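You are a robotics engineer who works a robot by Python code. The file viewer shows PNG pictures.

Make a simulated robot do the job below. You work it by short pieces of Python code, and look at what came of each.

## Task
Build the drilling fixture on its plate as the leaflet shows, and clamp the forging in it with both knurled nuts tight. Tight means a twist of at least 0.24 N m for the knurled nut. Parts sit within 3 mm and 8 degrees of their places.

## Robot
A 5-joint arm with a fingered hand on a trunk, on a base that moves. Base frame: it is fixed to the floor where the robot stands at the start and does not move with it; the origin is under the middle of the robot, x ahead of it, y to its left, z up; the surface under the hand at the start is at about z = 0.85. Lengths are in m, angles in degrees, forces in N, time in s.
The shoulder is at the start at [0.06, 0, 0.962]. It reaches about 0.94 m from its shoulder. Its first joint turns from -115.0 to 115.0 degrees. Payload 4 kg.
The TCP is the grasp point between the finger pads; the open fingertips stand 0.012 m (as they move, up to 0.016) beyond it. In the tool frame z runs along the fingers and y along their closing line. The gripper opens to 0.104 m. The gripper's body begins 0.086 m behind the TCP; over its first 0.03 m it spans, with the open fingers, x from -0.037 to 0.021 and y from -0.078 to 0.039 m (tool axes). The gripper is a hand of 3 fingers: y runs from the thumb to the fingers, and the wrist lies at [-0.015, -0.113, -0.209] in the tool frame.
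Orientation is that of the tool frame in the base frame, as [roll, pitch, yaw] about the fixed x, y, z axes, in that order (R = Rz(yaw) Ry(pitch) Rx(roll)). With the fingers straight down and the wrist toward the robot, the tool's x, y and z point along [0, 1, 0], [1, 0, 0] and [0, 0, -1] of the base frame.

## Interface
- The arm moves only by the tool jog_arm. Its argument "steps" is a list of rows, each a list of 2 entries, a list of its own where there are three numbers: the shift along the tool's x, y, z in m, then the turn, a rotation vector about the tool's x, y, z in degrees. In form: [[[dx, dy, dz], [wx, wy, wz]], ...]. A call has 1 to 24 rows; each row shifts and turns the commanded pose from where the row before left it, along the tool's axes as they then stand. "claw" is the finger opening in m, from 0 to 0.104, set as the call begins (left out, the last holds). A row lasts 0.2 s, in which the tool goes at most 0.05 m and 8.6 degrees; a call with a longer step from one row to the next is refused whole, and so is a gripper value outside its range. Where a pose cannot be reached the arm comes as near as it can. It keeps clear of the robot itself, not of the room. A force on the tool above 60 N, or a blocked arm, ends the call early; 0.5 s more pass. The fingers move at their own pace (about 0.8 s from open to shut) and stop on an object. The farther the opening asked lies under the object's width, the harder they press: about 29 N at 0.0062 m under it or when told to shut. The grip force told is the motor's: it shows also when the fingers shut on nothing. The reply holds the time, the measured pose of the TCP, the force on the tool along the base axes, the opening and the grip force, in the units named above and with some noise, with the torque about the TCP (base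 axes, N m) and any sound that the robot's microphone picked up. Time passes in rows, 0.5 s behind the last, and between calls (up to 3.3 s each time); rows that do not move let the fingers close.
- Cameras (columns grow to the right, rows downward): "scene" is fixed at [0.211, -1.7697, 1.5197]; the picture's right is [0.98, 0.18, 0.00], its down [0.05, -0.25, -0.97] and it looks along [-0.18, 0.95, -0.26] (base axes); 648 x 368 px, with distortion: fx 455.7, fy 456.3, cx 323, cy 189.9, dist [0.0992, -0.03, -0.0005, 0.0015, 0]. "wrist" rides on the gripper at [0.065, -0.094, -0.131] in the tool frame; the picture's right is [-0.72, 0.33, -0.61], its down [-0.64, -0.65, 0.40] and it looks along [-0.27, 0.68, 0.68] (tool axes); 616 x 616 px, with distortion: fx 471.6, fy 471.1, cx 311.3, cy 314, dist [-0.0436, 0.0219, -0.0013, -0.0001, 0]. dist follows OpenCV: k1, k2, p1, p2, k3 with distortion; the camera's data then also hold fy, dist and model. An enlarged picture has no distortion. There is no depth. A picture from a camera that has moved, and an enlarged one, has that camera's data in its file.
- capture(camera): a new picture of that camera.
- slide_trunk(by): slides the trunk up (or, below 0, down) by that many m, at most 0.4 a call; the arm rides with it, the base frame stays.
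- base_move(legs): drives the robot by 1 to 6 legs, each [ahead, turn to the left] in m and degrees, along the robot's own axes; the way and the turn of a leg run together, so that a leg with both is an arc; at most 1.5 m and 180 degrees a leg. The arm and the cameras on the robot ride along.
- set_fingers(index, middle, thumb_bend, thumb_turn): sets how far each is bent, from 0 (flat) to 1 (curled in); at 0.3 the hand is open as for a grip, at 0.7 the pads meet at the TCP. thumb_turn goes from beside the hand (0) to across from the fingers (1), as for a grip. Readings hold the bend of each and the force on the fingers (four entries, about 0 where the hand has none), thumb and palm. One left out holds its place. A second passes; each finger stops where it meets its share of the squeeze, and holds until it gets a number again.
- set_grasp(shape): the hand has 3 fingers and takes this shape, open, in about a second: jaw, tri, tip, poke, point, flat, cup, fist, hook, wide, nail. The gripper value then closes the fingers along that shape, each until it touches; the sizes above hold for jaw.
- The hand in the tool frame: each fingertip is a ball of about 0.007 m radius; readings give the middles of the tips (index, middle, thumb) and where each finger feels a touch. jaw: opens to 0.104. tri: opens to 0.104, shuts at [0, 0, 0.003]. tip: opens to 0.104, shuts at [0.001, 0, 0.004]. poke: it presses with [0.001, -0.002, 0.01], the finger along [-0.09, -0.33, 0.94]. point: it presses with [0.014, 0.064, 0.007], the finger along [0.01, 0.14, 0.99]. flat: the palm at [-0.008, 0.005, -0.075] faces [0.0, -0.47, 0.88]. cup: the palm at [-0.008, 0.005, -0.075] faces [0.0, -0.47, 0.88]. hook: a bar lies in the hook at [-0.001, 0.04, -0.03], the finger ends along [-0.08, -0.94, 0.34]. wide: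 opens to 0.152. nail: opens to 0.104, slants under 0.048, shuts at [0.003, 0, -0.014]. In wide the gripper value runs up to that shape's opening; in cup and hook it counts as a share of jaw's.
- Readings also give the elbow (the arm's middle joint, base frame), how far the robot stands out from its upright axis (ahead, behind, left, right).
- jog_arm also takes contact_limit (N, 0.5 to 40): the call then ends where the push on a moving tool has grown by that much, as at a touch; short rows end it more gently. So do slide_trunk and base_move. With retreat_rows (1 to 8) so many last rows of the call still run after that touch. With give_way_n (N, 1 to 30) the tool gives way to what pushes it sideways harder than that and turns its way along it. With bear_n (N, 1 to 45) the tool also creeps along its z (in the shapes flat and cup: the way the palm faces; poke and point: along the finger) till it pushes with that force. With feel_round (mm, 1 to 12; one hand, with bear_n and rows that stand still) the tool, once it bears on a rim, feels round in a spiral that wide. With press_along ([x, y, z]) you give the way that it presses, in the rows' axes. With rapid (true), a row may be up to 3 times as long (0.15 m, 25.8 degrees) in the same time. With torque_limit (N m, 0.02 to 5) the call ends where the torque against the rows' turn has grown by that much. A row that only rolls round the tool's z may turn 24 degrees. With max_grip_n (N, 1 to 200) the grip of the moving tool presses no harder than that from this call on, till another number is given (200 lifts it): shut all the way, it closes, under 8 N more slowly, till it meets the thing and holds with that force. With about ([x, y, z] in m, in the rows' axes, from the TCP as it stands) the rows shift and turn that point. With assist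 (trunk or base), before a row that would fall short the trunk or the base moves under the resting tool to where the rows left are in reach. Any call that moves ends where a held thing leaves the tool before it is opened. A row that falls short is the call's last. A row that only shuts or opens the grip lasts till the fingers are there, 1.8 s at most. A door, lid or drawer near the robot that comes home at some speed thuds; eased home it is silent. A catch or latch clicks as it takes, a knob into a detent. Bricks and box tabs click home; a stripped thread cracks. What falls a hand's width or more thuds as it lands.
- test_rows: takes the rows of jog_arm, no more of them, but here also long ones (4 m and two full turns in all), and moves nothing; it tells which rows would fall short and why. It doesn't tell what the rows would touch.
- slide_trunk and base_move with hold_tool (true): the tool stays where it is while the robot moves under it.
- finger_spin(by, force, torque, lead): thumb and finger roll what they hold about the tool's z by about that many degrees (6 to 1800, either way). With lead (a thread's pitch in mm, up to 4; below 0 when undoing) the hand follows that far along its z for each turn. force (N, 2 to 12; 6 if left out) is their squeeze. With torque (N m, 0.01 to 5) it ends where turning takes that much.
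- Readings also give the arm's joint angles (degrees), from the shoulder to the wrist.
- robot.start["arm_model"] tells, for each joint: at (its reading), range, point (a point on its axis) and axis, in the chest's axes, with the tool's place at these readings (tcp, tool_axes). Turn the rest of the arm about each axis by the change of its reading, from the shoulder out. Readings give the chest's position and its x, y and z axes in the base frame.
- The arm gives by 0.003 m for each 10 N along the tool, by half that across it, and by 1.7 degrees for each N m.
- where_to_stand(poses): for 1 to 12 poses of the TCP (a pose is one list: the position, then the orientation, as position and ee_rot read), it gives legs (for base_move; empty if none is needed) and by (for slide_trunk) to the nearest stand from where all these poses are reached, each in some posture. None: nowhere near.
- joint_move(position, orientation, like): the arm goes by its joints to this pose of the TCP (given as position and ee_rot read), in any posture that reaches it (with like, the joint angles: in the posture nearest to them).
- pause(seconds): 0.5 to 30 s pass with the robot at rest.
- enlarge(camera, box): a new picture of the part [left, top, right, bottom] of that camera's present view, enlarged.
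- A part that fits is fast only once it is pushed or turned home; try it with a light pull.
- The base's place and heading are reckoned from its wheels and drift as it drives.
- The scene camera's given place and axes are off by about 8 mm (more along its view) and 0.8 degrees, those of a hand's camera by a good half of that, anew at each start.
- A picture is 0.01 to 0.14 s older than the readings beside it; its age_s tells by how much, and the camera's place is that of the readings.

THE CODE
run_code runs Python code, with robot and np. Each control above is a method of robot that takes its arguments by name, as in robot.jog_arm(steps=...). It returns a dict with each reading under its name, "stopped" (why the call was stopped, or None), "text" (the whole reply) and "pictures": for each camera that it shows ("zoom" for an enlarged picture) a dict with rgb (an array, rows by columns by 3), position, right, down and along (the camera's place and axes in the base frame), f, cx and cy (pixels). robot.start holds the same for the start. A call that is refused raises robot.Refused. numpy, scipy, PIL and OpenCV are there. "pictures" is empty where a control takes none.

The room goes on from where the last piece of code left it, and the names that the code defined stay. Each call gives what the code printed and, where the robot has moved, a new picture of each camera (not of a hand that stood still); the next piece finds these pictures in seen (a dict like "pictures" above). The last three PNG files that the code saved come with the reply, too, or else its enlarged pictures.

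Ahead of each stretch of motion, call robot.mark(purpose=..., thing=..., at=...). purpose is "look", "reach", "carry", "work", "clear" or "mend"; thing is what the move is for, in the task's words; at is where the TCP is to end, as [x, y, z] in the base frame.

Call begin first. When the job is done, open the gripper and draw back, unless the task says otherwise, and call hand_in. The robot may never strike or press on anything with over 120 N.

Request:
begin()

```text
The code runs in /workdir/runs/start0.
clock: 0.0
position: [0.581, -0.3422, 1.2031]
ee_rot: [180.0, 0.1, 55.5]
ft_force: [0.9, -0.2, -0.1]
torque: [0.05, 0.0, -0.01]
grip_width: 0.1036
finger_force: 0.1
shape: jaw
bend: [0.3, 0.3, 0.3, 0.97]
finger forces: [0.0, 0.1, 0.0, 0.0, 0.1, 0.0]
fingertips: [[0.0058, 0.0576, 0.0033], [-0.0113, 0.0599, 0.0041], [-0.0002, -0.0589, 0.0027]]
joint angles: [34.6, 29.0, 0.0, 38.3, 0.0, 75.7, -0.2]
elbow: [0.2234, -0.1131, 1.2424]
trunk travel left (down, up): [-0.475, 0.515]
robot x, y, heading: [0.0002, -0.003, 0.0]
stands out: [0.644, 0.286, 0.326, 0.401]
chest position: [-0.0003, -0.0004, 0.9613]
chest axes: [[1.0, 0.0, 0.0], [0.0, 1.0, 0.0], [0.0, 0.0, 1.0]]
at 0 s; pictures: scene, wrist
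```

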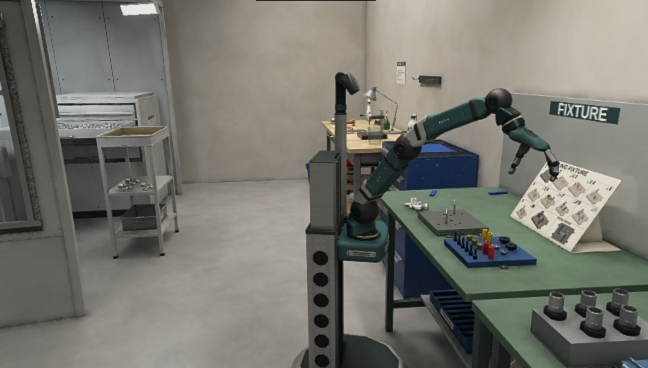

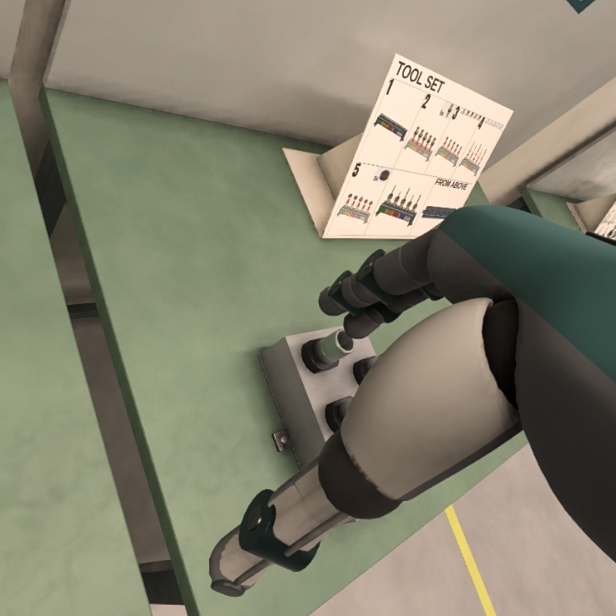

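```python
print(robot.start.keys())
print(robot.start["arm_model"])
for k,v in robot.start['pictures'].items():
    print(k,{a:b for a,b in v.items() if a!='rgb'})
from PIL import Image
def zoom(cam,box,name):
    r=robot.enlarge(camera=cam,box=box)
    p=r['pictures']['zoom']
    Image.fromarray(p['rgb']).save(name)
    print(name,p['rgb'].shape,{a:b for a,b in p.items() if a!='rgb'})
    return p
z1=zoom('scene',[505,155,625,260],'z1.png')
z2=zoom('scene',[395,180,505,250],'z2.png')
z3=zoom('scene',[435,215,545,280],'z3.png')
```

```text
dict_keys(['stopped', 'text', 'clock', 'position', 'ee_rot', 'ft_force', 'torque', 'grip_width', 'finger_force', 'shape', 'bend', 'finger forces', 'fingertips', 'joint angles', 'elbow', 'trunk travel left (down, up)', 'robot x, y, heading', 'stands out', 'chest position', 'chest axes', 'pictures', 'arm_model'])
{'at': [34.64, 28.98, 0.0, 38.32, 0.0, 75.7, -0.22], 'range': [[-112.0, 112.0], [-18.0, 155.0], [0.0, 0.0], [2.0, 147.0], [0.0, 0.0], [-115.0, 115.0], [-172.0, 172.0]], 'point': [[0.06, 0.0, -0.0999], [0.06, 0.0, 0.0001], [0.1005, -0.028, 0.0891], [0.2221, -0.112, 0.2789], [0.2964, -0.1634, 0.3571], [0.4794, -0.2898, 0.4502], [0.5141, -0.3138, 0.3943]], 'axis': [[0.0, 0.0, -1.0], [0.5685, 0.8227, 0.0], [0.0, 0.0, 0.0], [0.5685, 0.8227, 0.0], [0.0, 0.0, 0.0], [0.5685, 0.8227, 0.0], [0.4952, -0.3421, -0.7986]], 'slides': [False, False, False, False, False, False, False], 'tcp': [0.5812, -0.342, 0.2409], 'tool_axes': [[0.566, 0.8244, -0.0023], [0.8244, -0.566, 0.0001], [-0.0012, -0.0019, -1.0]]}
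scene {'position': array([ 0.211 , -1.7697,  1.5197]), 'right': array([0.9832, 0.1823, 0.    ]), 'down': array([ 0.0468, -0.2525, -0.9665]), 'along': array([-0.1762,  0.9503, -0.2568]), 'f': 455.7, 'cx': 323.0, 'cy': 189.9, 'fy': 456.3, 'dist': array([ 0.0992, -0.03  , -0.0005,  0.0015,  0.    ]), 'model': 'radial', 'age_s': 0.03}
wrist {'position': array([ 0.5415, -0.2352,  1.3333]), 'right': array([-0.1379, -0.7761,  0.6154]), 'down': array([-0.9019, -0.1584, -0.4019]), 'along': array([ 0.4093, -0.6104, -0.6781]), 'f': 471.6, 'cx': 311.3, 'cy': 314.0, 'fy': 471.1, 'dist': array([-0.0436,  0.0219, -0.0013, -0.0001,  0.    ]), 'model': 'radial', 'age_s': 0.035}
z1.png (372, 648, 3) {'position': array([ 0.211 , -1.7697,  1.5197]), 'right': array([0.9832, 0.1823, 0.    ]), 'down': array([ 0.0468, -0.2525, -0.9665]), 'along': array([-0.1762,  0.9503, -0.2568]), 'f': 1644.4, 'cx': -522.9, 'cy': 123.6, 'age_s': 0.03}
z2.png (372, 648, 3) {'position': array([ 0.211 , -1.7697,  1.5197]), 'right': array([0.9832, 0.1823, 0.    ]), 'down': array([ 0.0468, -0.2525, -0.9665]), 'along': array([-0.1762,  0.9503, -0.2568]), 'f': 2435.3, 'cx': -345.8, 'cy': 52.7, 'age_s': 0.03}
z3.png (372, 648, 3) {'position': array([ 0.211 , -1.7697,  1.5197]), 'right': array([0.9832, 0.1823, 0.    ]), 'down': array([ 0.0468, -0.2525, -0.9665]), 'along': array([-0.1762,  0.9503, -0.2568]), 'f': 2626.1, 'cx': -620.5, 'cy': -141.7, 'age_s': 0.03}
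at 0 s; pictures: z1.png, z2.png, z3.png
```

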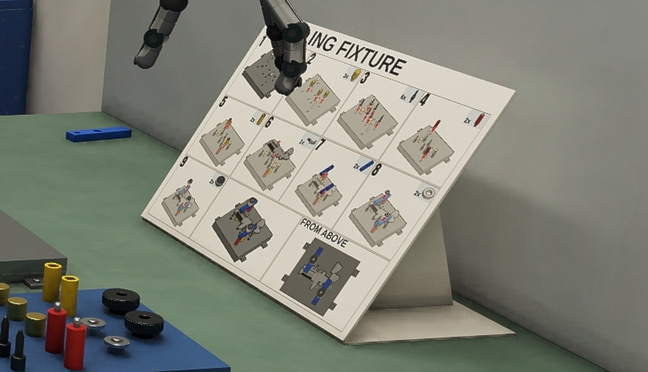

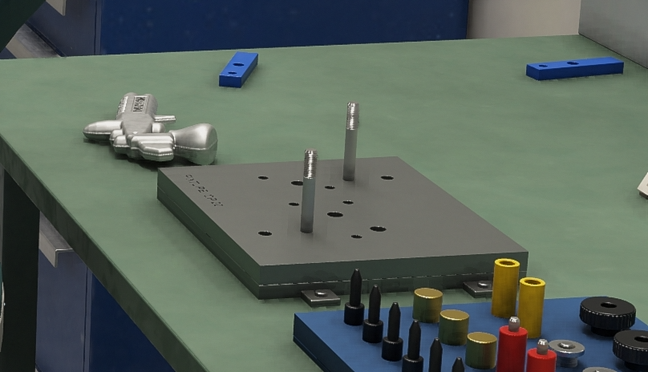

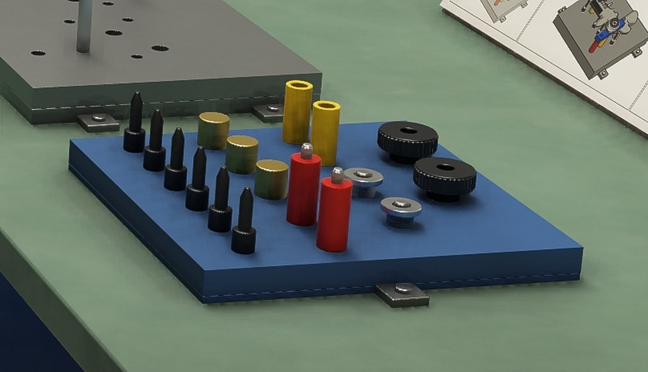

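```python
z1=zoom('scene',[525,160,590,205],'z1.png')
z2=zoom('scene',[505,185,580,235],'z2.png')
z3=zoom('scene',[540,205,610,255],'z3.png')
```

```text
z1.png (372, 648, 3) {'position': array([ 0.211 , -1.7697,  1.5197]), 'right': array([0.9832, 0.1823, 0.    ]), 'down': array([ 0.0468, -0.2525, -0.9665]), 'along': array([-0.1762,  0.9503, -0.2568]), 'f': 3845.9, 'cx': -1604.1, 'cy': 246.6, 'age_s': 0.03}
z2.png (372, 648, 3) {'position': array([ 0.211 , -1.7697,  1.5197]), 'right': array([0.9832, 0.1823, 0.    ]), 'down': array([ 0.0468, -0.2525, -0.9665]), 'along': array([-0.1762,  0.9503, -0.2568]), 'f': 3450.0, 'cx': -1298.3, 'cy': 36.4, 'age_s': 0.03}
z3.png (372, 648, 3) {'position': array([ 0.211 , -1.7697,  1.5197]), 'right': array([0.9832, 0.1823, 0.    ]), 'down': array([ 0.0468, -0.2525, -0.9665]), 'along': array([-0.1762,  0.9503, -0.2568]), 'f': 3467.0, 'cx': -1536.7, 'cy': -111.9, 'age_s': 0.03}
at 0 s; pictures: z1.png, z2.png, z3.png
```

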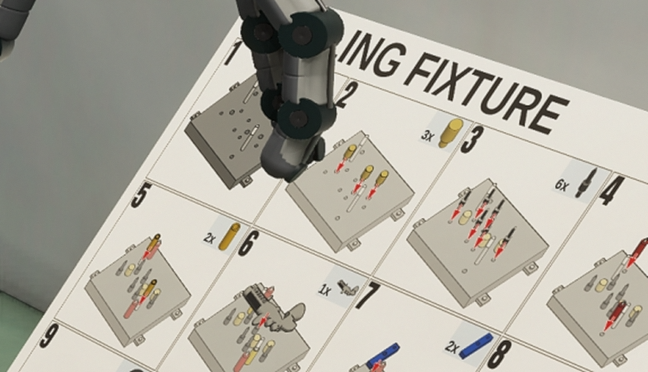

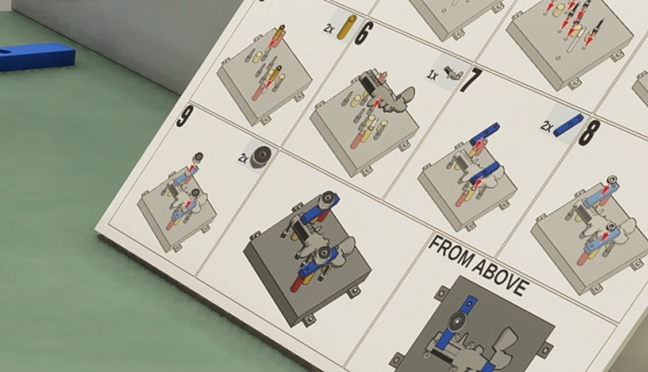

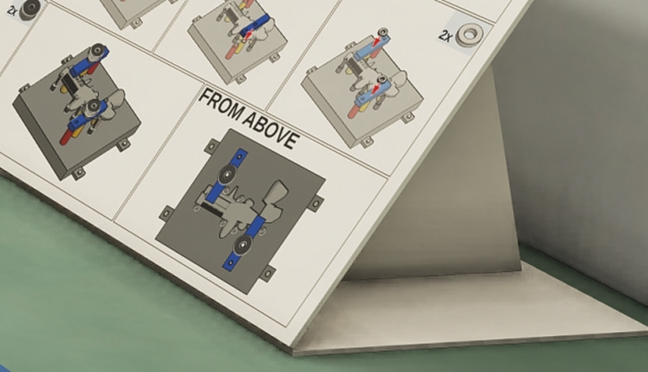

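```python
import cv2
from scipy.spatial.transform import Rotation as Rot
np.set_printoptions(precision=4,suppress=True,linewidth=160)
def ray(p,uv):
    u,v=uv
    if 'dist' in p and p['dist'] is not None:
        K=np.array([[p['f'],0,p['cx']],[0,p.get('fy',p['f']),p['cy']],[0,0,1]])
        x,y=cv2.undistortPoints(np.array([[[u,v]]],float),K,np.array(p['dist'],float))[0,0]
    else:
        x,y=(u-p['cx'])/p['f'],(v-p['cy'])/p['f']
    d=x*np.array(p['right'])+y*np.array(p['down'])+np.array(p['along'])
    return np.array(p['position']),d/np.linalg.norm(d)
def onz(p,uv,z):
    o,d=ray(p,uv); return o+d*(z-o[2])/d[2]
sA=zoom('scene',[395,180,505,250],'z1.png')
sB=zoom('scene',[435,215,545,280],'z2.png')
for n,uv,z in [('plate bottom near-left',(259,299),.85),('plate bottom far-left',(158,198),.85),('plate top near-left',(259,265),.88),('plate top far-left',(158,168),.88),('plate top far-right',(398,156),.88),('plate top near-right',(527,252),.88),
  ('stud1',(307,232),.88),('stud2',(349,180),.88),('forging',(150,140),.865),('strapA',(238,70),.86),('strapB',(575,68),.86)]:
    print(n,onz(sA,uv,z))
for n,uv,z in [('tray bottom near-left',(204,302),.85),('tray bottom near-right',(581,279),.85),('tray top near-left',(204,270),.875),('tray top far-left',(69,140),.875),('tray top near-right',(582,247),.875),
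  ('pin1',(133,149),.875),('pin6',(243,249),.875),('pad1',(213,145),.875),('pad3',(271,194),.875),('red2',(333,246),.875),('nut2',(444,195),.875)]:
    print(n,onz(sB,uv,z))
S=robot.start['pictures']['scene']
for n,uv in [('leaflet bl',(510,215)),('leaflet br',(570,251)),('table near edge',(472,295)),('table far corner',(383,192))]:
    print(n,onz(S,uv,.85))
z3=zoom('scene',[400,190,450,220],'z3.png')
```

```text
z1.png (372, 648, 3) {'position': array([ 0.211 , -1.7697,  1.5197]), 'right': array([0.9832, 0.1823, 0.    ]), 'down': array([ 0.0468, -0.2525, -0.9665]), 'along': array([-0.1762,  0.9503, -0.2568]), 'f': 2435.3, 'cx': -345.8, 'cy': 52.7, 'age_s': 0.03}
z2.png (372, 648, 3) {'position': array([ 0.211 , -1.7697,  1.5197]), 'right': array([0.9832, 0.1823, 0.    ]), 'down': array([ 0.0468, -0.2525, -0.9665]), 'along': array([-0.1762,  0.9503, -0.2568]), 'f': 2626.1, 'cx': -620.5, 'cy': -141.7, 'age_s': 0.03}
plate bottom near-left [0.3483 0.0626 0.85  ]
plate bottom far-left [0.2749 0.3023 0.85  ]
plate top near-left [0.3461 0.0564 0.88  ]
plate top far-left [0.2732 0.294  0.88  ]
plate top far-right [0.4818 0.3682 0.88  ]
plate top near-right [0.5538 0.1252 0.88  ]
stud1 [0.3881 0.143  0.88  ]
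stud2 [0.4332 0.2892 0.88  ]
forging [0.2686 0.4281 0.865 ]
strapA [0.3607 0.7128 0.86  ]
strapB [0.7025 0.7842 0.86  ]
tray bottom near-left [ 0.4348 -0.2315  0.85  ]
tray bottom near-right [ 0.6684 -0.1537  0.85  ]
tray top near-left [ 0.4318 -0.2414  0.875 ]
tray top far-left [ 0.3665 -0.033   0.875 ]
tray top near-right [ 0.664  -0.1632  0.875 ]
pin1 [ 0.4079 -0.0424  0.875 ]
pin6 [ 0.4589 -0.2043  0.875 ]
pad1 [ 0.4618 -0.0248  0.875 ]
pad3 [ 0.4882 -0.1087  0.875 ]
red2 [ 0.5139 -0.1894  0.875 ]
nut2 [ 0.5977 -0.0902  0.875 ]
leaflet bl [0.6938 0.4184 0.85  ]
leaflet br [0.8195 0.0031 0.85  ]
table near edge [ 0.4231 -0.4311  0.85  ]
table far corner [0.091  0.7248 0.85  ]
z3.png (372, 648, 3) {'position': array([ 0.211 , -1.7697,  1.5197]), 'right': array([0.9832, 0.1823, 0.    ]), 'down': array([ 0.0468, -0.2525, -0.9665]), 'along': array([-0.1762,  0.9503, -0.2568]), 'f': 5675.8, 'cx': -938.0, 'cy': -1.1, 'age_s': 0.03}
at 0 s; pictures: z1.png, z2.png, z3.png
```

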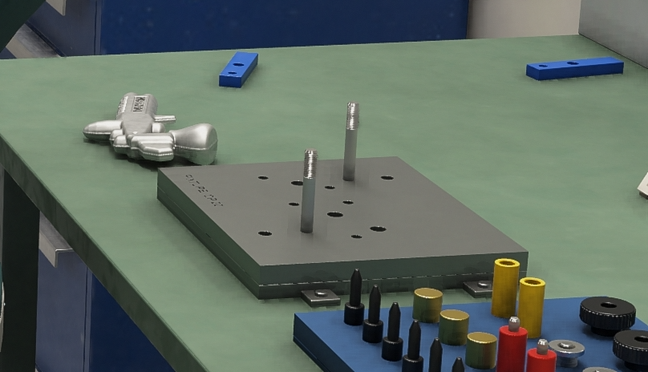

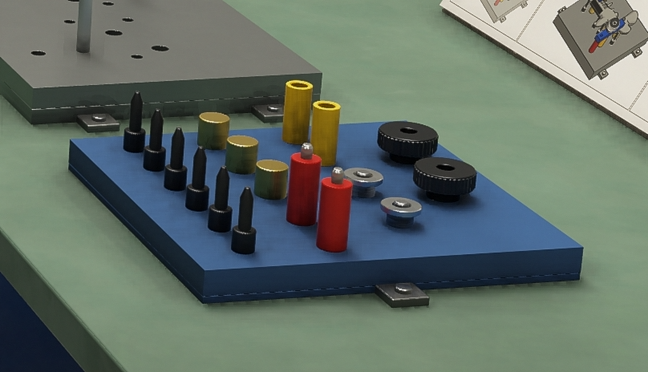

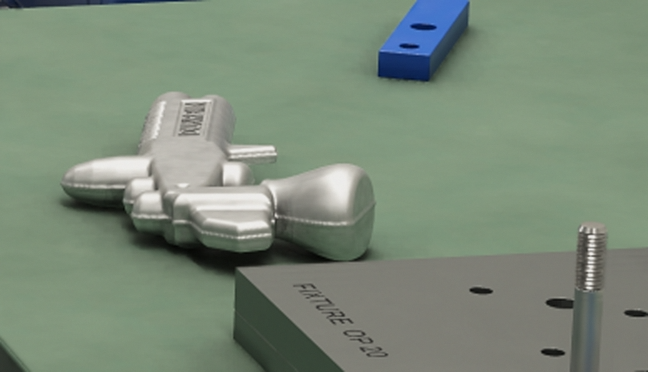

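```python
AM=robot.start['arm_model']
def fk(q):
    # q: 7 readings -> (p,R) in chest frame
    p=np.array(AM['tcp']);R=np.array(AM['tool_axes']).T
    for i in [6,5,3,1,0]:
        ax=np.array(AM['axis'][i]);ax=ax/np.linalg.norm(ax)
        Q=Rot.from_rotvec(ax*np.radians(q[i]-AM['at'][i])).as_matrix()
        c=np.array(AM['point'][i]);p=c+Q@(p-c);R=Q@R
    return p,R
R0=np.array(AM['tool_axes']).T
print('roll axis in tool',R0.T@np.array(AM['axis'][6]),'wrist in tool',R0.T@(np.array(AM['point'][5])-AM['tcp']), 'pitch axis in tool',R0.T@np.array(AM['axis'][5]))
p,R=fk([0,28.98,0,38.32,0,75.7,0]);print(p,R)
last=robot.start
def Rof(r): return Rot.from_euler('xyz',r['ee_rot'],degrees=True).as_matrix()
def Pof(r): return np.array(r['position'],float)
def shoulder(r=None):
    r=r or last
    return np.array(r['chest position'])+np.array(r['chest axes']).T@np.array([0.06,0,0])
OFF=0.0146
def az_of(p,sh=None):
    sh=shoulder() if sh is None else sh
    d=np.array(p[:2])-sh[:2]
    return np.arctan2(d[1],d[0])-np.arcsin(OFF/np.linalg.norm(d))
def Raz(a):
    return np.array([[-np.sin(a),np.cos(a),0],[np.cos(a),np.sin(a),0],[0,0,-1]]).T
def Rv(p,sh=None): return Raz(az_of(p,sh))
print(Rv(Pof(last)),Rof(last))
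def rows_for(p0,R0,poses):
    rows=[]
    for p,R in poses:
        rows.append([[float(x) for x in R0.T@(np.array(p)-p0)],[float(x) for x in np.degrees(Rot.from_matrix(R0.T@R).as_rotvec())]])
        p0,R0=np.array(p),R
    return rows
def line(p0,p1,step=0.04):
    n=max(1,int(np.ceil(np.linalg.norm(np.array(p1)-p0)/step-1e-9)))
    return [np.array(p0)+(np.array(p1)-p0)*k/n for k in range(1,n+1)]
p0=Pof(last)
pts=line(p0,[0.47,-0.06,1.03])+line(np.array([0.47,-0.06,1.03]),[0.41,0.21,1.03])+line(np.array([0.41,0.21,1.03]),[0.36,0.10,1.03])
rows=rows_for(p0,Rof(last),[(p,Rv(p)) for p in pts]);print(len(rows))
print(robot.test_rows(steps=rows)['text'])
for n,uv in [('L1',(335,214)),('L2',(378,229)),('L3',(297,183)),('a',(265,233)),('b',(387,178)),('c',(263,178)),('d',(356,236)),('e',(293,204)),('f',(348,202)),('g',(330,187))]:
    print(n,onz(sA,uv,.878))
z3=zoom('scene',[425,205,475,235],'z3.png')
z2=zoom('scene',[448,225,498,255],'z2.png')
z1=zoom('scene',[470,232,520,262],'z1.png')
```

```text
roll axis in tool [0.0001 0.6018 0.7987] wrist in tool [-0.0151 -0.1134 -0.2093] pitch axis in tool [ 1.      0.003  -0.0022]
[0.6833 0.015  0.2409] [[ 0.0001  1.      0.0001]
 [ 1.     -0.0001  0.0001]
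 [ 0.      0.0001 -1.    ]]
[[ 0.5678  0.8232  0.    ]
 [ 0.8232 -0.5678  0.    ]
 [ 0.      0.     -1.    ]] [[ 0.5664  0.8241 -0.001 ]
 [ 0.8241 -0.5664 -0.0014]
 [-0.0017  0.     -1.    ]]
20
would fall short: row 11, 12, 17, 18, 19, 20 (row 11: joint 2 at its end (1 is at the shoulder); short by 0.01 m and 1.0 degrees; the last pose is in reach with the trunk moved by -0.35 m; with assist the robot looks for a place from which the rows are in reach)
fingertips at the last pose, as now bent (base frame): [[0.414, 0.122, 1.027], [0.42, 0.106, 1.026], [0.303, 0.084, 1.028]]
L1 [0.4145 0.1996 0.878 ]
L2 [0.4455 0.167  0.878 ]
L3 [0.3895 0.2789 0.878 ]
a [0.3553 0.1403 0.878 ]
b [0.4665 0.3073 0.878 ]
c [0.3617 0.2879 0.878 ]
d [0.4265 0.146  0.878 ]
e [0.3824 0.22   0.878 ]
f [0.4278 0.2338 0.878 ]
g [0.4163 0.2727 0.878 ]
z3.png (372, 648, 3) {'position': array([ 0.211 , -1.7697,  1.5197]), 'right': array([0.9832, 0.1823, 0.    ]), 'down': array([ 0.0468, -0.2525, -0.9665]), 'along': array([-0.1762,  0.9503, -0.2568]), 'f': 5691.1, 'cx': -1246.9, 'cy': -186.6, 'age_s': 0.03}
z2.png (372, 648, 3) {'position': array([ 0.211 , -1.7697,  1.5197]), 'right': array([0.9832, 0.1823, 0.    ]), 'down': array([ 0.0468, -0.2525, -0.9665]), 'along': array([-0.1762,  0.9503, -0.2568]), 'f': 5675.8, 'cx': -1519.7, 'cy': -430.2, 'age_s': 0.03}
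z1.png (372, 648, 3) {'position': array([ 0.211 , -1.7697,  1.5197]), 'right': array([0.9832, 0.1823, 0.    ]), 'down': array([ 0.0468, -0.2525, -0.9665]), 'along': array([-0.1762,  0.9503, -0.2568]), 'f': 5675.8, 'cx': -1782.7, 'cy': -514.2, 'age_s': 0.03}
at 0 s; pictures: scene, wrist, z3.png, z2.png, z1.png
```

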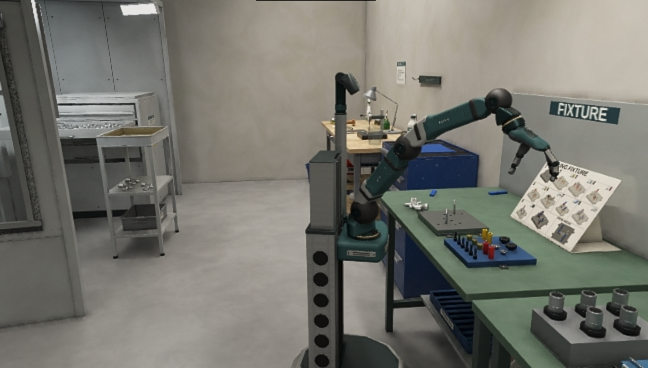

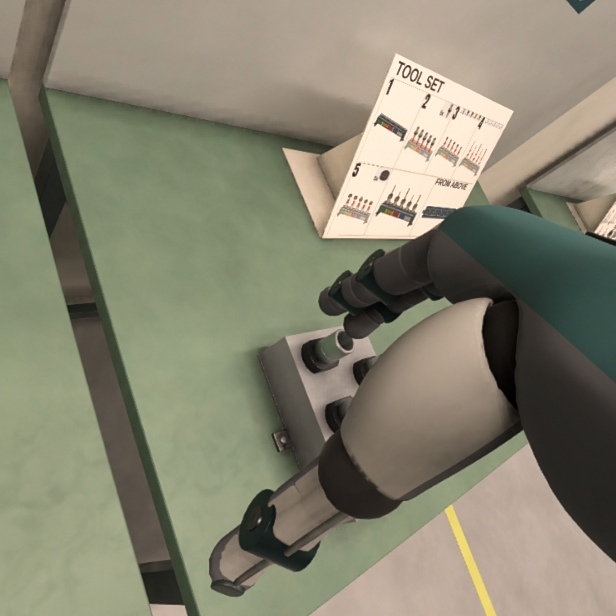

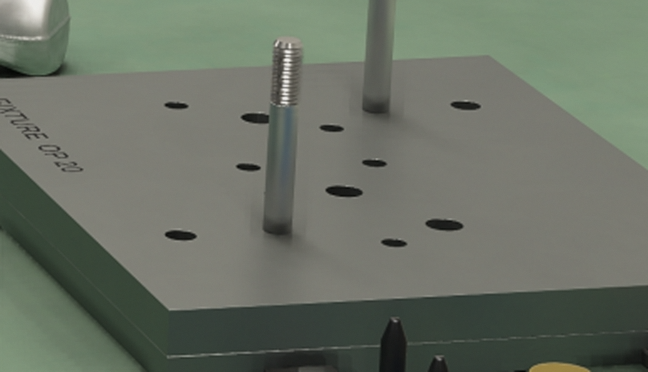

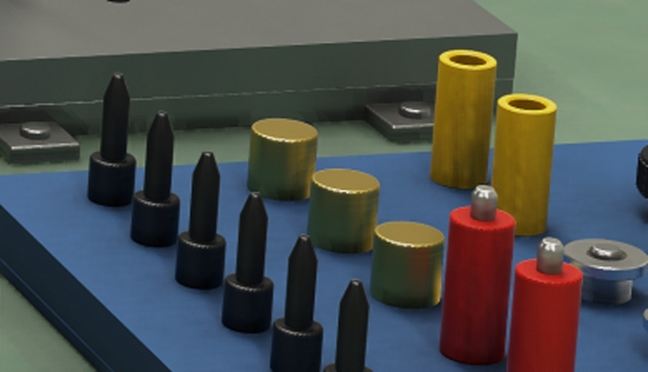

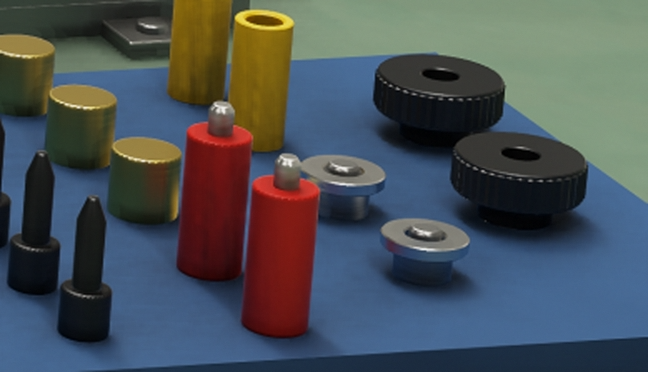

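```python
import pickle
LOG=[]
def upd(r,show=True):
    global last
    last=r;LOG.append({k:v for k,v in r.items() if k!='pictures'})
    if show: print('t',r['clock'],'stop',r['stopped'],'p',r['position'],'rot',r['ee_rot'],'F',r['ft_force'],'T',r['torque'],'w',r['grip_width'],'gf',r['finger_force'],'ff',r.get('finger forces'))
    return r
def go(pts,Rs=None,show=True,**kw):
    poses=[(np.array(p,float),Rv(p) if Rs is None else Rs[i]) for i,p in enumerate(pts)]
    rows=rows_for(Pof(last),Rof(last),poses)
    return upd(robot.jog_arm(steps=rows,**kw),show)
robot.mark(purpose='reach',thing='first rest pad',at=[0.462,-0.025,0.89])
r=upd(robot.base_move(legs=[[-0.12,0]]));print(r['text'])
r=go(line(Pof(last),[0.462,-0.03,1.02],0.04),claw=0.04);print(r['text'])
print(r['pictures'].keys())
```

```text
t 1.3 stop None p [0.4621, -0.3417, 1.202] rot [-179.9, 0.2, 55.5] F [1.0, -0.2, -0.3] T [-0.04, 0.07, -0.02] w 0.1036 gf 0.0 ff [0.0, 0.0, 0.0, 0.0, 0.0, 0.0]
clock: 1.3
position: [0.4621, -0.3417, 1.202]
ee_rot: [-179.9, 0.2, 55.5]
ft_force: [1.0, -0.2, -0.3]
torque: [-0.04, 0.07, -0.02]
grip_width: 0.1036
finger_force: 0.0
shape: jaw
bend: [0.3, 0.3, 0.3, 0.97]
finger forces: [0.0, 0.0, 0.0, 0.0, 0.0, 0.0]
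fingertips: [[0.0058, 0.0576, 0.0033], [-0.0113, 0.0599, 0.0041], [-0.0002, -0.0589, 0.0027]]
joint angles: [34.6, 29.0, 0.0, 38.4, 0.0, 75.6, -0.2]
elbow: [0.1008, -0.1096, 1.2418]
trunk travel left (down, up): [-0.475, 0.515]
robot x, y, heading: [-0.1242, 0.0012, -0.2]
stands out: [0.645, 0.286, 0.326, 0.401]
chest position: [-0.1199, 0.0008, 0.9627]
chest axes: [[1.0, -0.0004, -0.0011], [0.0004, 1.0, 0.0], [0.0011, 0.0, 1.0]]
t 4.1 stop None p [0.4631, -0.0298, 1.0189] rot [179.9, 0.1, 85.1] F [-0.1, -0.3, 0.5] T [0.0, -0.01, -0.01] w 0.041 gf 0.1 ff [0.0, 0.0, 0.1, 0.0, 0.1, 0.0]
clock: 4.1
position: [0.4631, -0.0298, 1.0189]
ee_rot: [179.9, 0.1, 85.1]
ft_force: [-0.1, -0.3, 0.5]
torque: [0.0, -0.01, -0.01]
grip_width: 0.041
finger_force: 0.1
shape: jaw
bend: [0.55, 0.55, 0.54, 1.0]
finger forces: [0.0, 0.0, 0.1, 0.0, 0.1, 0.0]
fingertips: [[0.0065, 0.0274, 0.0039], [-0.0107, 0.0269, 0.0028], [0.0005, -0.0289, 0.0029]]
joint angles: [4.9, 3.8, 0.0, 103.5, 0.0, 35.5, 0.0]
elbow: [0.0017, -0.0045, 1.297]
joints allow a turn about the tool's z of: [0.0, 0.0]
trunk travel left (down, up): [-0.475, 0.515]
robot x, y, heading: [-0.1241, 0.0012, -0.2]
stands out: [0.646, 0.286, 0.326, 0.326]
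chest position: [-0.12, -0.0007, 0.9618]
chest axes: [[1.0, -0.0003, -0.0001], [0.0003, 1.0, -0.0001], [0.0001, 0.0001, 1.0]]
dict_keys([])
at 4 s; pictures: scene, wrist
```

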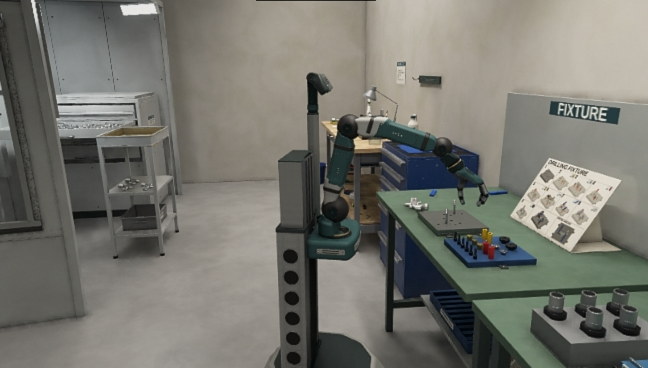

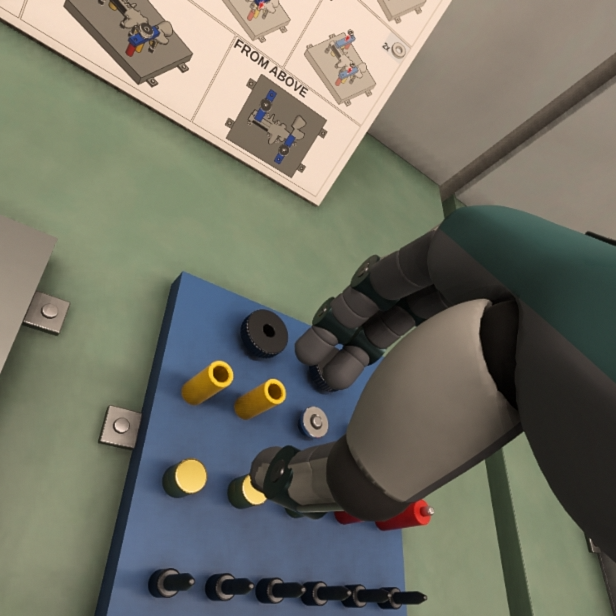

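```python
PICS={}
def zoom(cam,box,name,key=None):
    r=robot.enlarge(camera=cam,box=[int(b) for b in box])
    p=r['pictures']['zoom']
    if name: Image.fromarray(p['rgb']).save(name)
    p['tcp']=Pof(last);p['R']=Rof(last)
    if key: PICS[key]=p
    return p
W1=seen['wrist'];W1['tcp']=Pof(last);W1['R']=Rof(last);PICS['W1']=W1
print({a:b for a,b in W1.items() if a!='rgb'})
p=zoom('wrist',[220,65,335,180],'z1.png','above')
print(p['rgb'].shape)
p=zoom('wrist',[50,0,200,100],'z2.png')
p=zoom('scene',[445,165,505,215],'z3.png')
```

```text
{'position': array([0.3746, 0.0424, 1.1496]), 'right': array([ 0.2627, -0.7433,  0.6152]), 'down': array([-0.702 , -0.5847, -0.4067]), 'along': array([ 0.662 , -0.325 , -0.6753]), 'f': 471.6, 'cx': 311.3, 'cy': 314.0, 'fy': 471.1, 'dist': array([-0.0436,  0.0219, -0.0013, -0.0001,  0.    ]), 'model': 'radial', 'age_s': 0.042, 'tcp': array([ 0.4631, -0.0298,  1.0189]), 'R': array([[ 0.0854,  0.9963,  0.0016],
       [ 0.9963, -0.0854, -0.0019],
       [-0.0017,  0.0017, -1.    ]])}
(616, 616, 3)
at 4 s; pictures: z1.png, z2.png, z3.png
```

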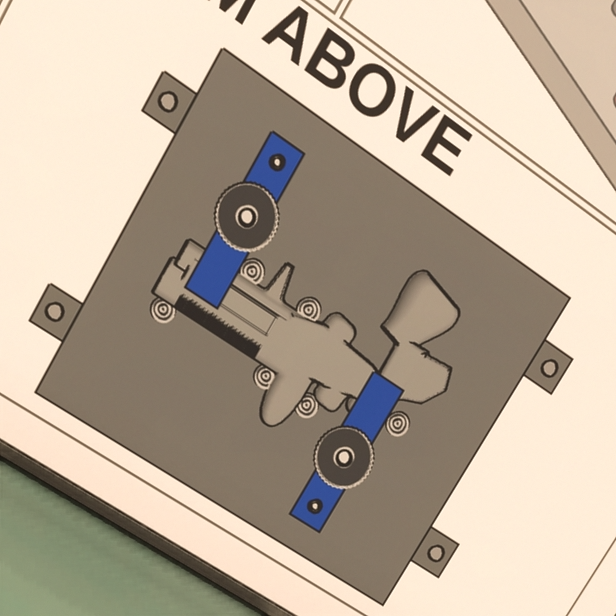

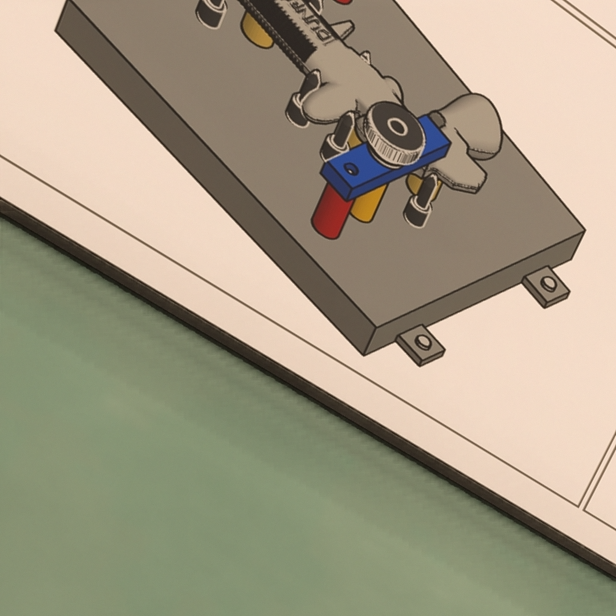

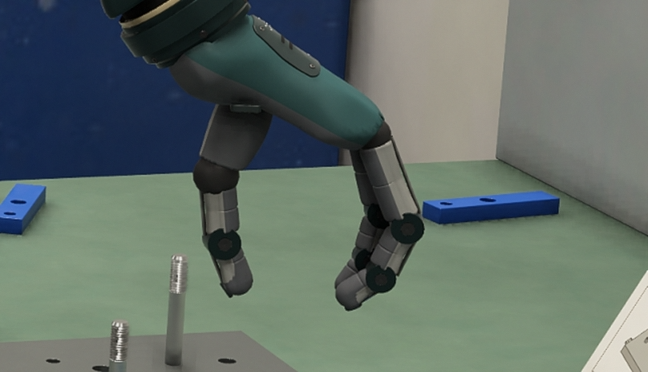

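```python
p=zoom('wrist',[150,420,290,560],'z1.png','W1pads')
p=zoom('wrist',[170,295,335,460],'z2.png','W1yel')
p=zoom('wrist',[140,466,290,616],None,'W1pinsL')
p=zoom('wrist',[285,466,435,616],'z3.png','W1pinsR')
p=zoom('wrist',[0,210,150,360],None,'W1tab')
p=zoom('wrist',[80,375,180,475],None,'W1tab2')
sC=zoom('scene',[535,160,610,205],None,'leafA')
sD=zoom('scene',[520,160,580,200],None,'leafB')
```

```text
at 4 s; pictures: z1.png, z2.png, z3.png
```

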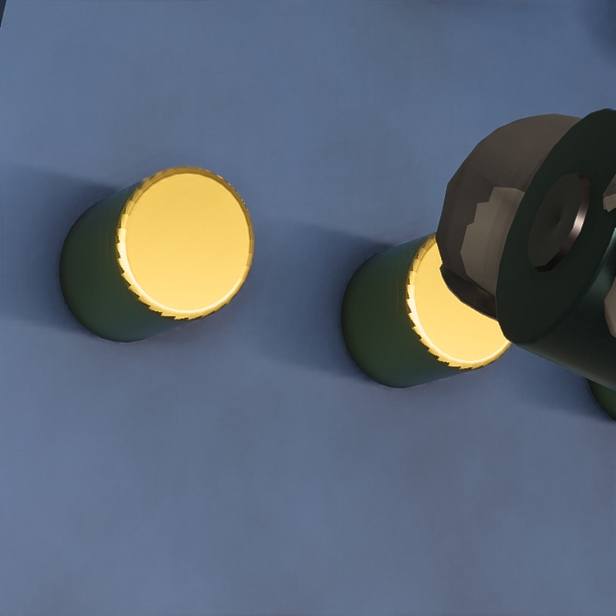

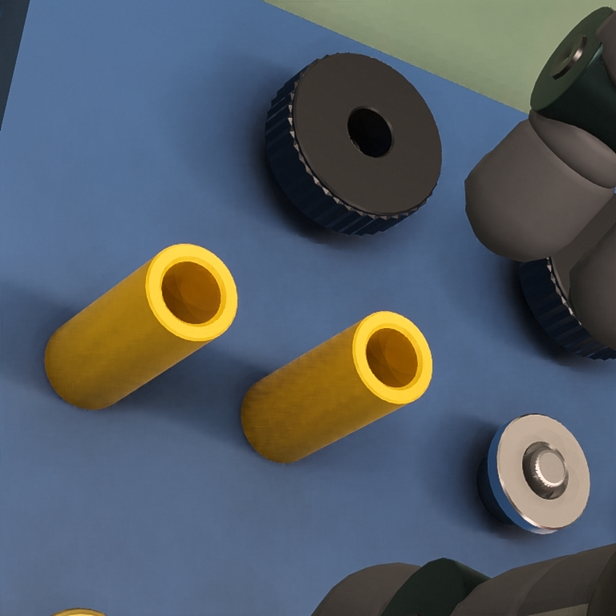

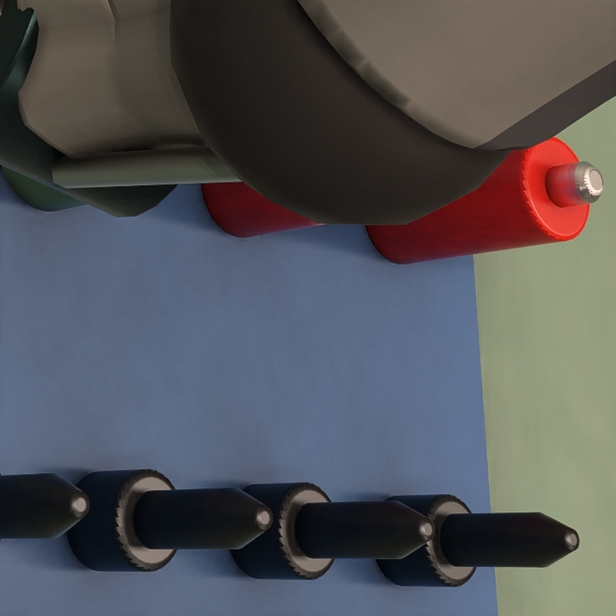

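```python
src=np.float32([[222,48],[571,298],[384,605],[35,391]])
# plate 0.25 x 0.22 ; 3 px/mm
dst=np.float32([[60,30],[810,30],[810,690],[60,690]])
H=cv2.getPerspectiveTransform(src,dst)
im=cv2.warpPerspective(PICS['above']['rgb'],H,(870,720),flags=cv2.INTER_CUBIC)
Image.fromarray(im).save('z1.png')
p=zoom('scene',[540,162,590,192],'z2.png')
p=zoom('scene',[562,175,622,215],'z3.png')
```

```text
at 4 s; pictures: z1.png, z2.png, z3.png
```

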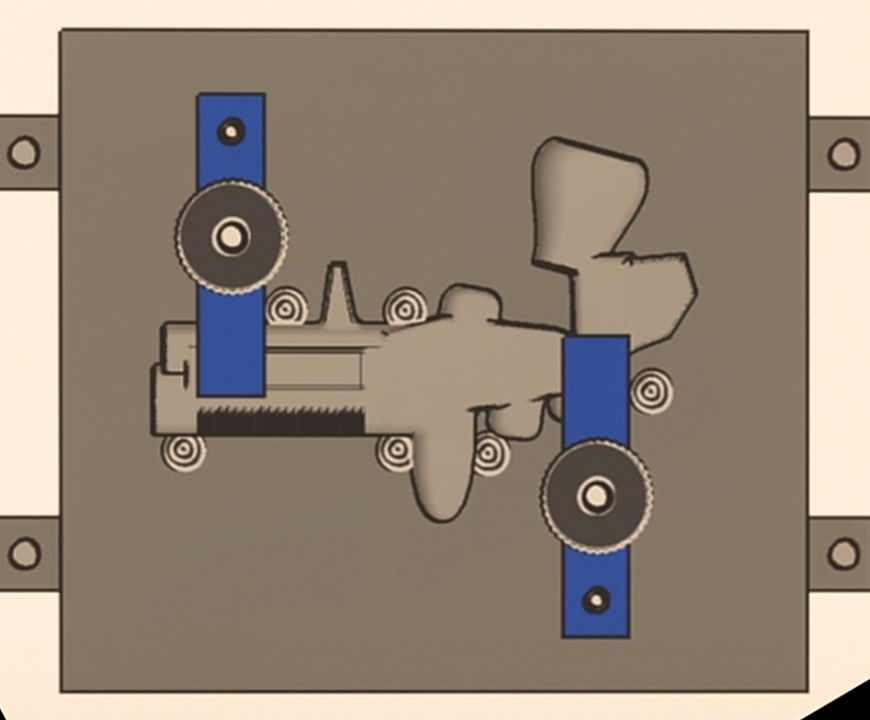

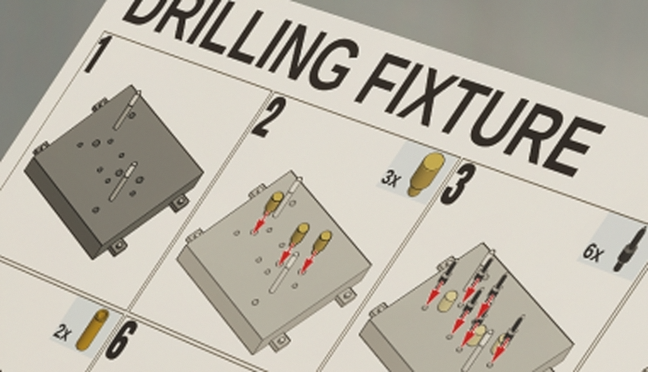

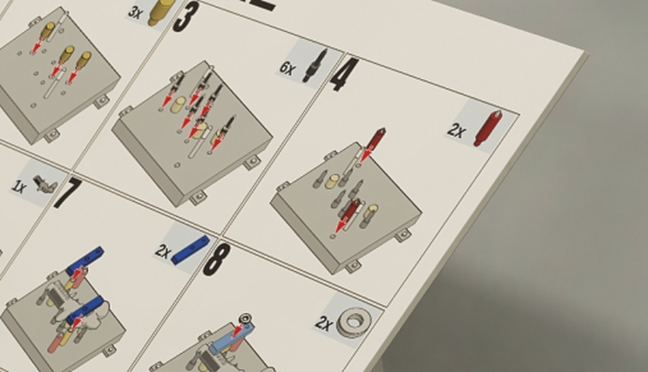

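```python
from scipy.optimize import least_squares
from scipy.ndimage import map_coordinates, gaussian_filter
# nominal wrist camera in the tool frame
def camtool(p):
    C=np.array([p['right'],p['down'],p['along']]).T
    return p['R'].T@(np.array(p['position'])-p['tcp']),p['R'].T@C
for k in ['W1','W1pads','W1yel']:
    print(k,camtool(PICS[k]))
print([ (k,PICS[k]['position']) for k in PICS])
for z in [.88,.885,.89,.895]:
    print(z,onz(PICS['W1pads'],(186,243),z),'yel1',onz(PICS['W1yel'],(191,292),z+.025))
def tri(obs):
    A=np.zeros((3,3));b=np.zeros(3)
    for p,uv in obs:
        o,d=ray(p,uv);M=np.eye(3)-np.outer(d,d);A+=M;b+=M@o
    X=np.linalg.solve(A,b)
    return X,[float(np.linalg.norm(np.cross(X-ray(p,uv)[0],ray(p,uv)[1]))) for p,uv in obs]
print(tri([(PICS['W1pads'],(186,243)),(sB,(214,117))]))
print(tri([(PICS['W1yel'],(191,292)),(sB,(299,85))]))
print(tri([(PICS['W1yel'],(369,131)),(sB,(408,130))]))
print(tri([(PICS['W1pinsR'],(572,540)),(sB,(247,187))]))
```

```text
W1 (array([ 0.0641, -0.0941, -0.131 ]), array([[-0.7192, -0.6418, -0.2661],
       [ 0.3263, -0.6502,  0.6862],
       [-0.6134,  0.4067,  0.677 ]]))
W1pads (array([ 0.0641, -0.0941, -0.131 ]), array([[-0.7192, -0.6418, -0.2661],
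       [ 0.3263, -0.6502,  0.6862],
       [-0.6134,  0.4067,  0.677 ]]))
W1yel (array([ 0.0641, -0.0941, -0.131 ]), array([[-0.7192, -0.6418, -0.2661],
       [ 0.3263, -0.6502,  0.6862],
       [-0.6134,  0.4067,  0.677 ]]))
[('W1', array([0.3746, 0.0424, 1.1496])), ('above', array([0.3746, 0.0424, 1.1496])), ('W1pads', array([0.3746, 0.0424, 1.1496])), ('W1yel', array([0.3746, 0.0424, 1.1496])), ('W1pinsL', array([0.3746, 0.0424, 1.1496])), ('W1pinsR', array([0.3746, 0.0424, 1.1496])), ('W1tab', array([0.3746, 0.0424, 1.1496])), ('W1tab2', array([0.3746, 0.0424, 1.1496])), ('leafA', array([ 0.211 , -1.7696,  1.5197])), ('leafB', array([ 0.211 , -1.7696,  1.5197]))]
0.88 [ 0.4719 -0.0508  0.88  ] yel1 [ 0.5257 -0.0316  0.905 ]
0.885 [ 0.4701 -0.0491  0.885 ] yel1 [ 0.5226 -0.0301  0.91  ]
0.89 [ 0.4683 -0.0473  0.89  ] yel1 [ 0.5195 -0.0286  0.915 ]
0.895 [ 0.4665 -0.0456  0.895 ] yel1 [ 0.5164 -0.0271  0.92  ]
(array([ 0.4609, -0.0427,  0.9024]), [0.0027380651220877297, 0.002738065122087686])
(array([ 0.514 , -0.0263,  0.9224]), [0.0007787488745598448, 0.0007787488745600057])
(array([ 0.5794, -0.0499,  0.9027]), [0.001066917149141993, 0.0010669171491417926])
(array([ 0.4593, -0.2134,  0.9202]), [0.002996970981473411, 0.002996970981473487])
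at 4 s; pictures: none, as the robot has not moved
```

```python
r=go(line(Pof(last),[0.466,-0.046,0.945],0.04))
def cap(key=None,cam='wrist'):
    r=robot.capture(camera=cam);p=r['pictures'][cam];p['tcp']=Pof(last);p['R']=Rof(last)
    if key:PICS[key]=p
    return p
for i in range(3):
    p=cap('W2');print(p['position'],p['along'],p['right'])
print(camtool(p))
def proj(p,X):
    X=np.atleast_2d(X)-np.array(p['position'])
    c=np.stack([X@p['right'],X@p['down'],X@p['along']],1)
    x,y=c[:,0]/c[:,2],c[:,1]/c[:,2]
    if 'dist' in p and p['dist'] is not None:
        k1,k2,p1,p2,k3=p['dist'];r2=x*x+y*y;k=1+k1*r2+k2*r2**2+k3*r2**3
        x,y=x*k+2*p1*x*y+p2*(r2+2*x*x),y*k+p1*(r2+2*y*y)+2*p2*x*y
    return np.stack([p['f']*x+p['cx'],p.get('fy',p['f'])*y+p['cy']],1)
print(robot.capture(camera='wrist')['text'])
```

```text
t 5.6 stop None p [0.4638, -0.0476, 0.9463] rot [180.0, 0.1, 83.3] F [0.6, 0.3, 0.4] T [0.02, -0.01, 0.0] w 0.041 gf 0.0 ff [0.0, 0.1, 0.0, 0.0, 0.0, 0.0]
[0.3779 0.0268 1.0756] [ 0.6494 -0.3468 -0.6767] [ 0.239  -0.7518  0.6146]
[0.3779 0.0268 1.0756] [ 0.6494 -0.3468 -0.6767] [ 0.239  -0.7518  0.6146]
[0.3779 0.0268 1.0756] [ 0.6494 -0.3468 -0.6767] [ 0.239  -0.7518  0.6146]
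(array([ 0.0636, -0.094 , -0.1294]), array([[-0.7199, -0.6405, -0.2675],
       [ 0.3251, -0.6515,  0.6854],
       [-0.6133,  0.4064,  0.6772]]))
taken
at 6 s; pictures: scene, wrist
```

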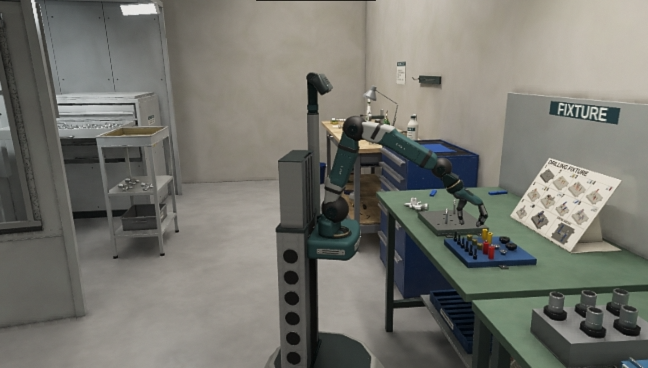

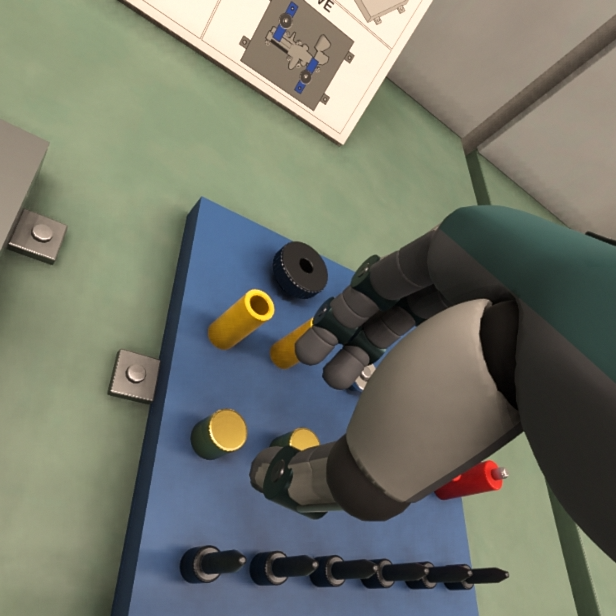

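```python
print(robot.test_rows(steps=[[[0,0,0],[0,0,0]]])['text'])
print(last['text'])
p=zoom('wrist',[180,380,330,530],'z1.png','W2pads')
p=zoom('wrist',[180,190,345,355],'z2.png','W2yel')
p=zoom('wrist',[170,456,330,616],None,'W2pinsL')
p=zoom('wrist',[350,446,520,616],'z3.png','W2pinsR')
p=zoom('wrist',[0,120,150,270],None,'W2tab')
p=zoom('wrist',[85,325,185,425],None,'W2tab2')
p=zoom('wrist',[230,0,360,130],None,'W2above')
```

```text
every row is in reach
fingertips at the last pose, as now bent (base frame): [[0.492, -0.044, 0.943], [0.49, -0.06, 0.944], [0.436, -0.043, 0.944]]
clock: 5.6
position: [0.4638, -0.0476, 0.9463]
ee_rot: [180.0, 0.1, 83.3]
ft_force: [0.6, 0.3, 0.4]
torque: [0.02, -0.01, 0.0]
grip_width: 0.041
finger_force: 0.0
shape: jaw
bend: [0.55, 0.55, 0.54, 1.0]
finger forces: [0.0, 0.1, 0.0, 0.0, 0.0, 0.0]
fingertips: [[0.0065, 0.0274, 0.0039], [-0.0107, 0.0269, 0.0028], [0.0005, -0.0289, 0.0029]]
joint angles: [6.8, 7.8, 0.0, 111.1, 0.0, 23.9, -0.1]
elbow: [0.0202, -0.0116, 1.2924]
joints allow a turn about the tool's z of: [0.0, 0.0]
trunk travel left (down, up): [-0.475, 0.515]
robot x, y, heading: [-0.1241, 0.0012, -0.2]
stands out: [0.646, 0.286, 0.326, 0.326]
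chest position: [-0.1201, -0.0008, 0.9618]
chest axes: [[1.0, -0.0003, 0.0], [0.0003, 1.0, 0.0], [0.0, 0.0, 1.0]]
at 6 s; pictures: scene, wrist, z1.png, z2.png, z3.png
```

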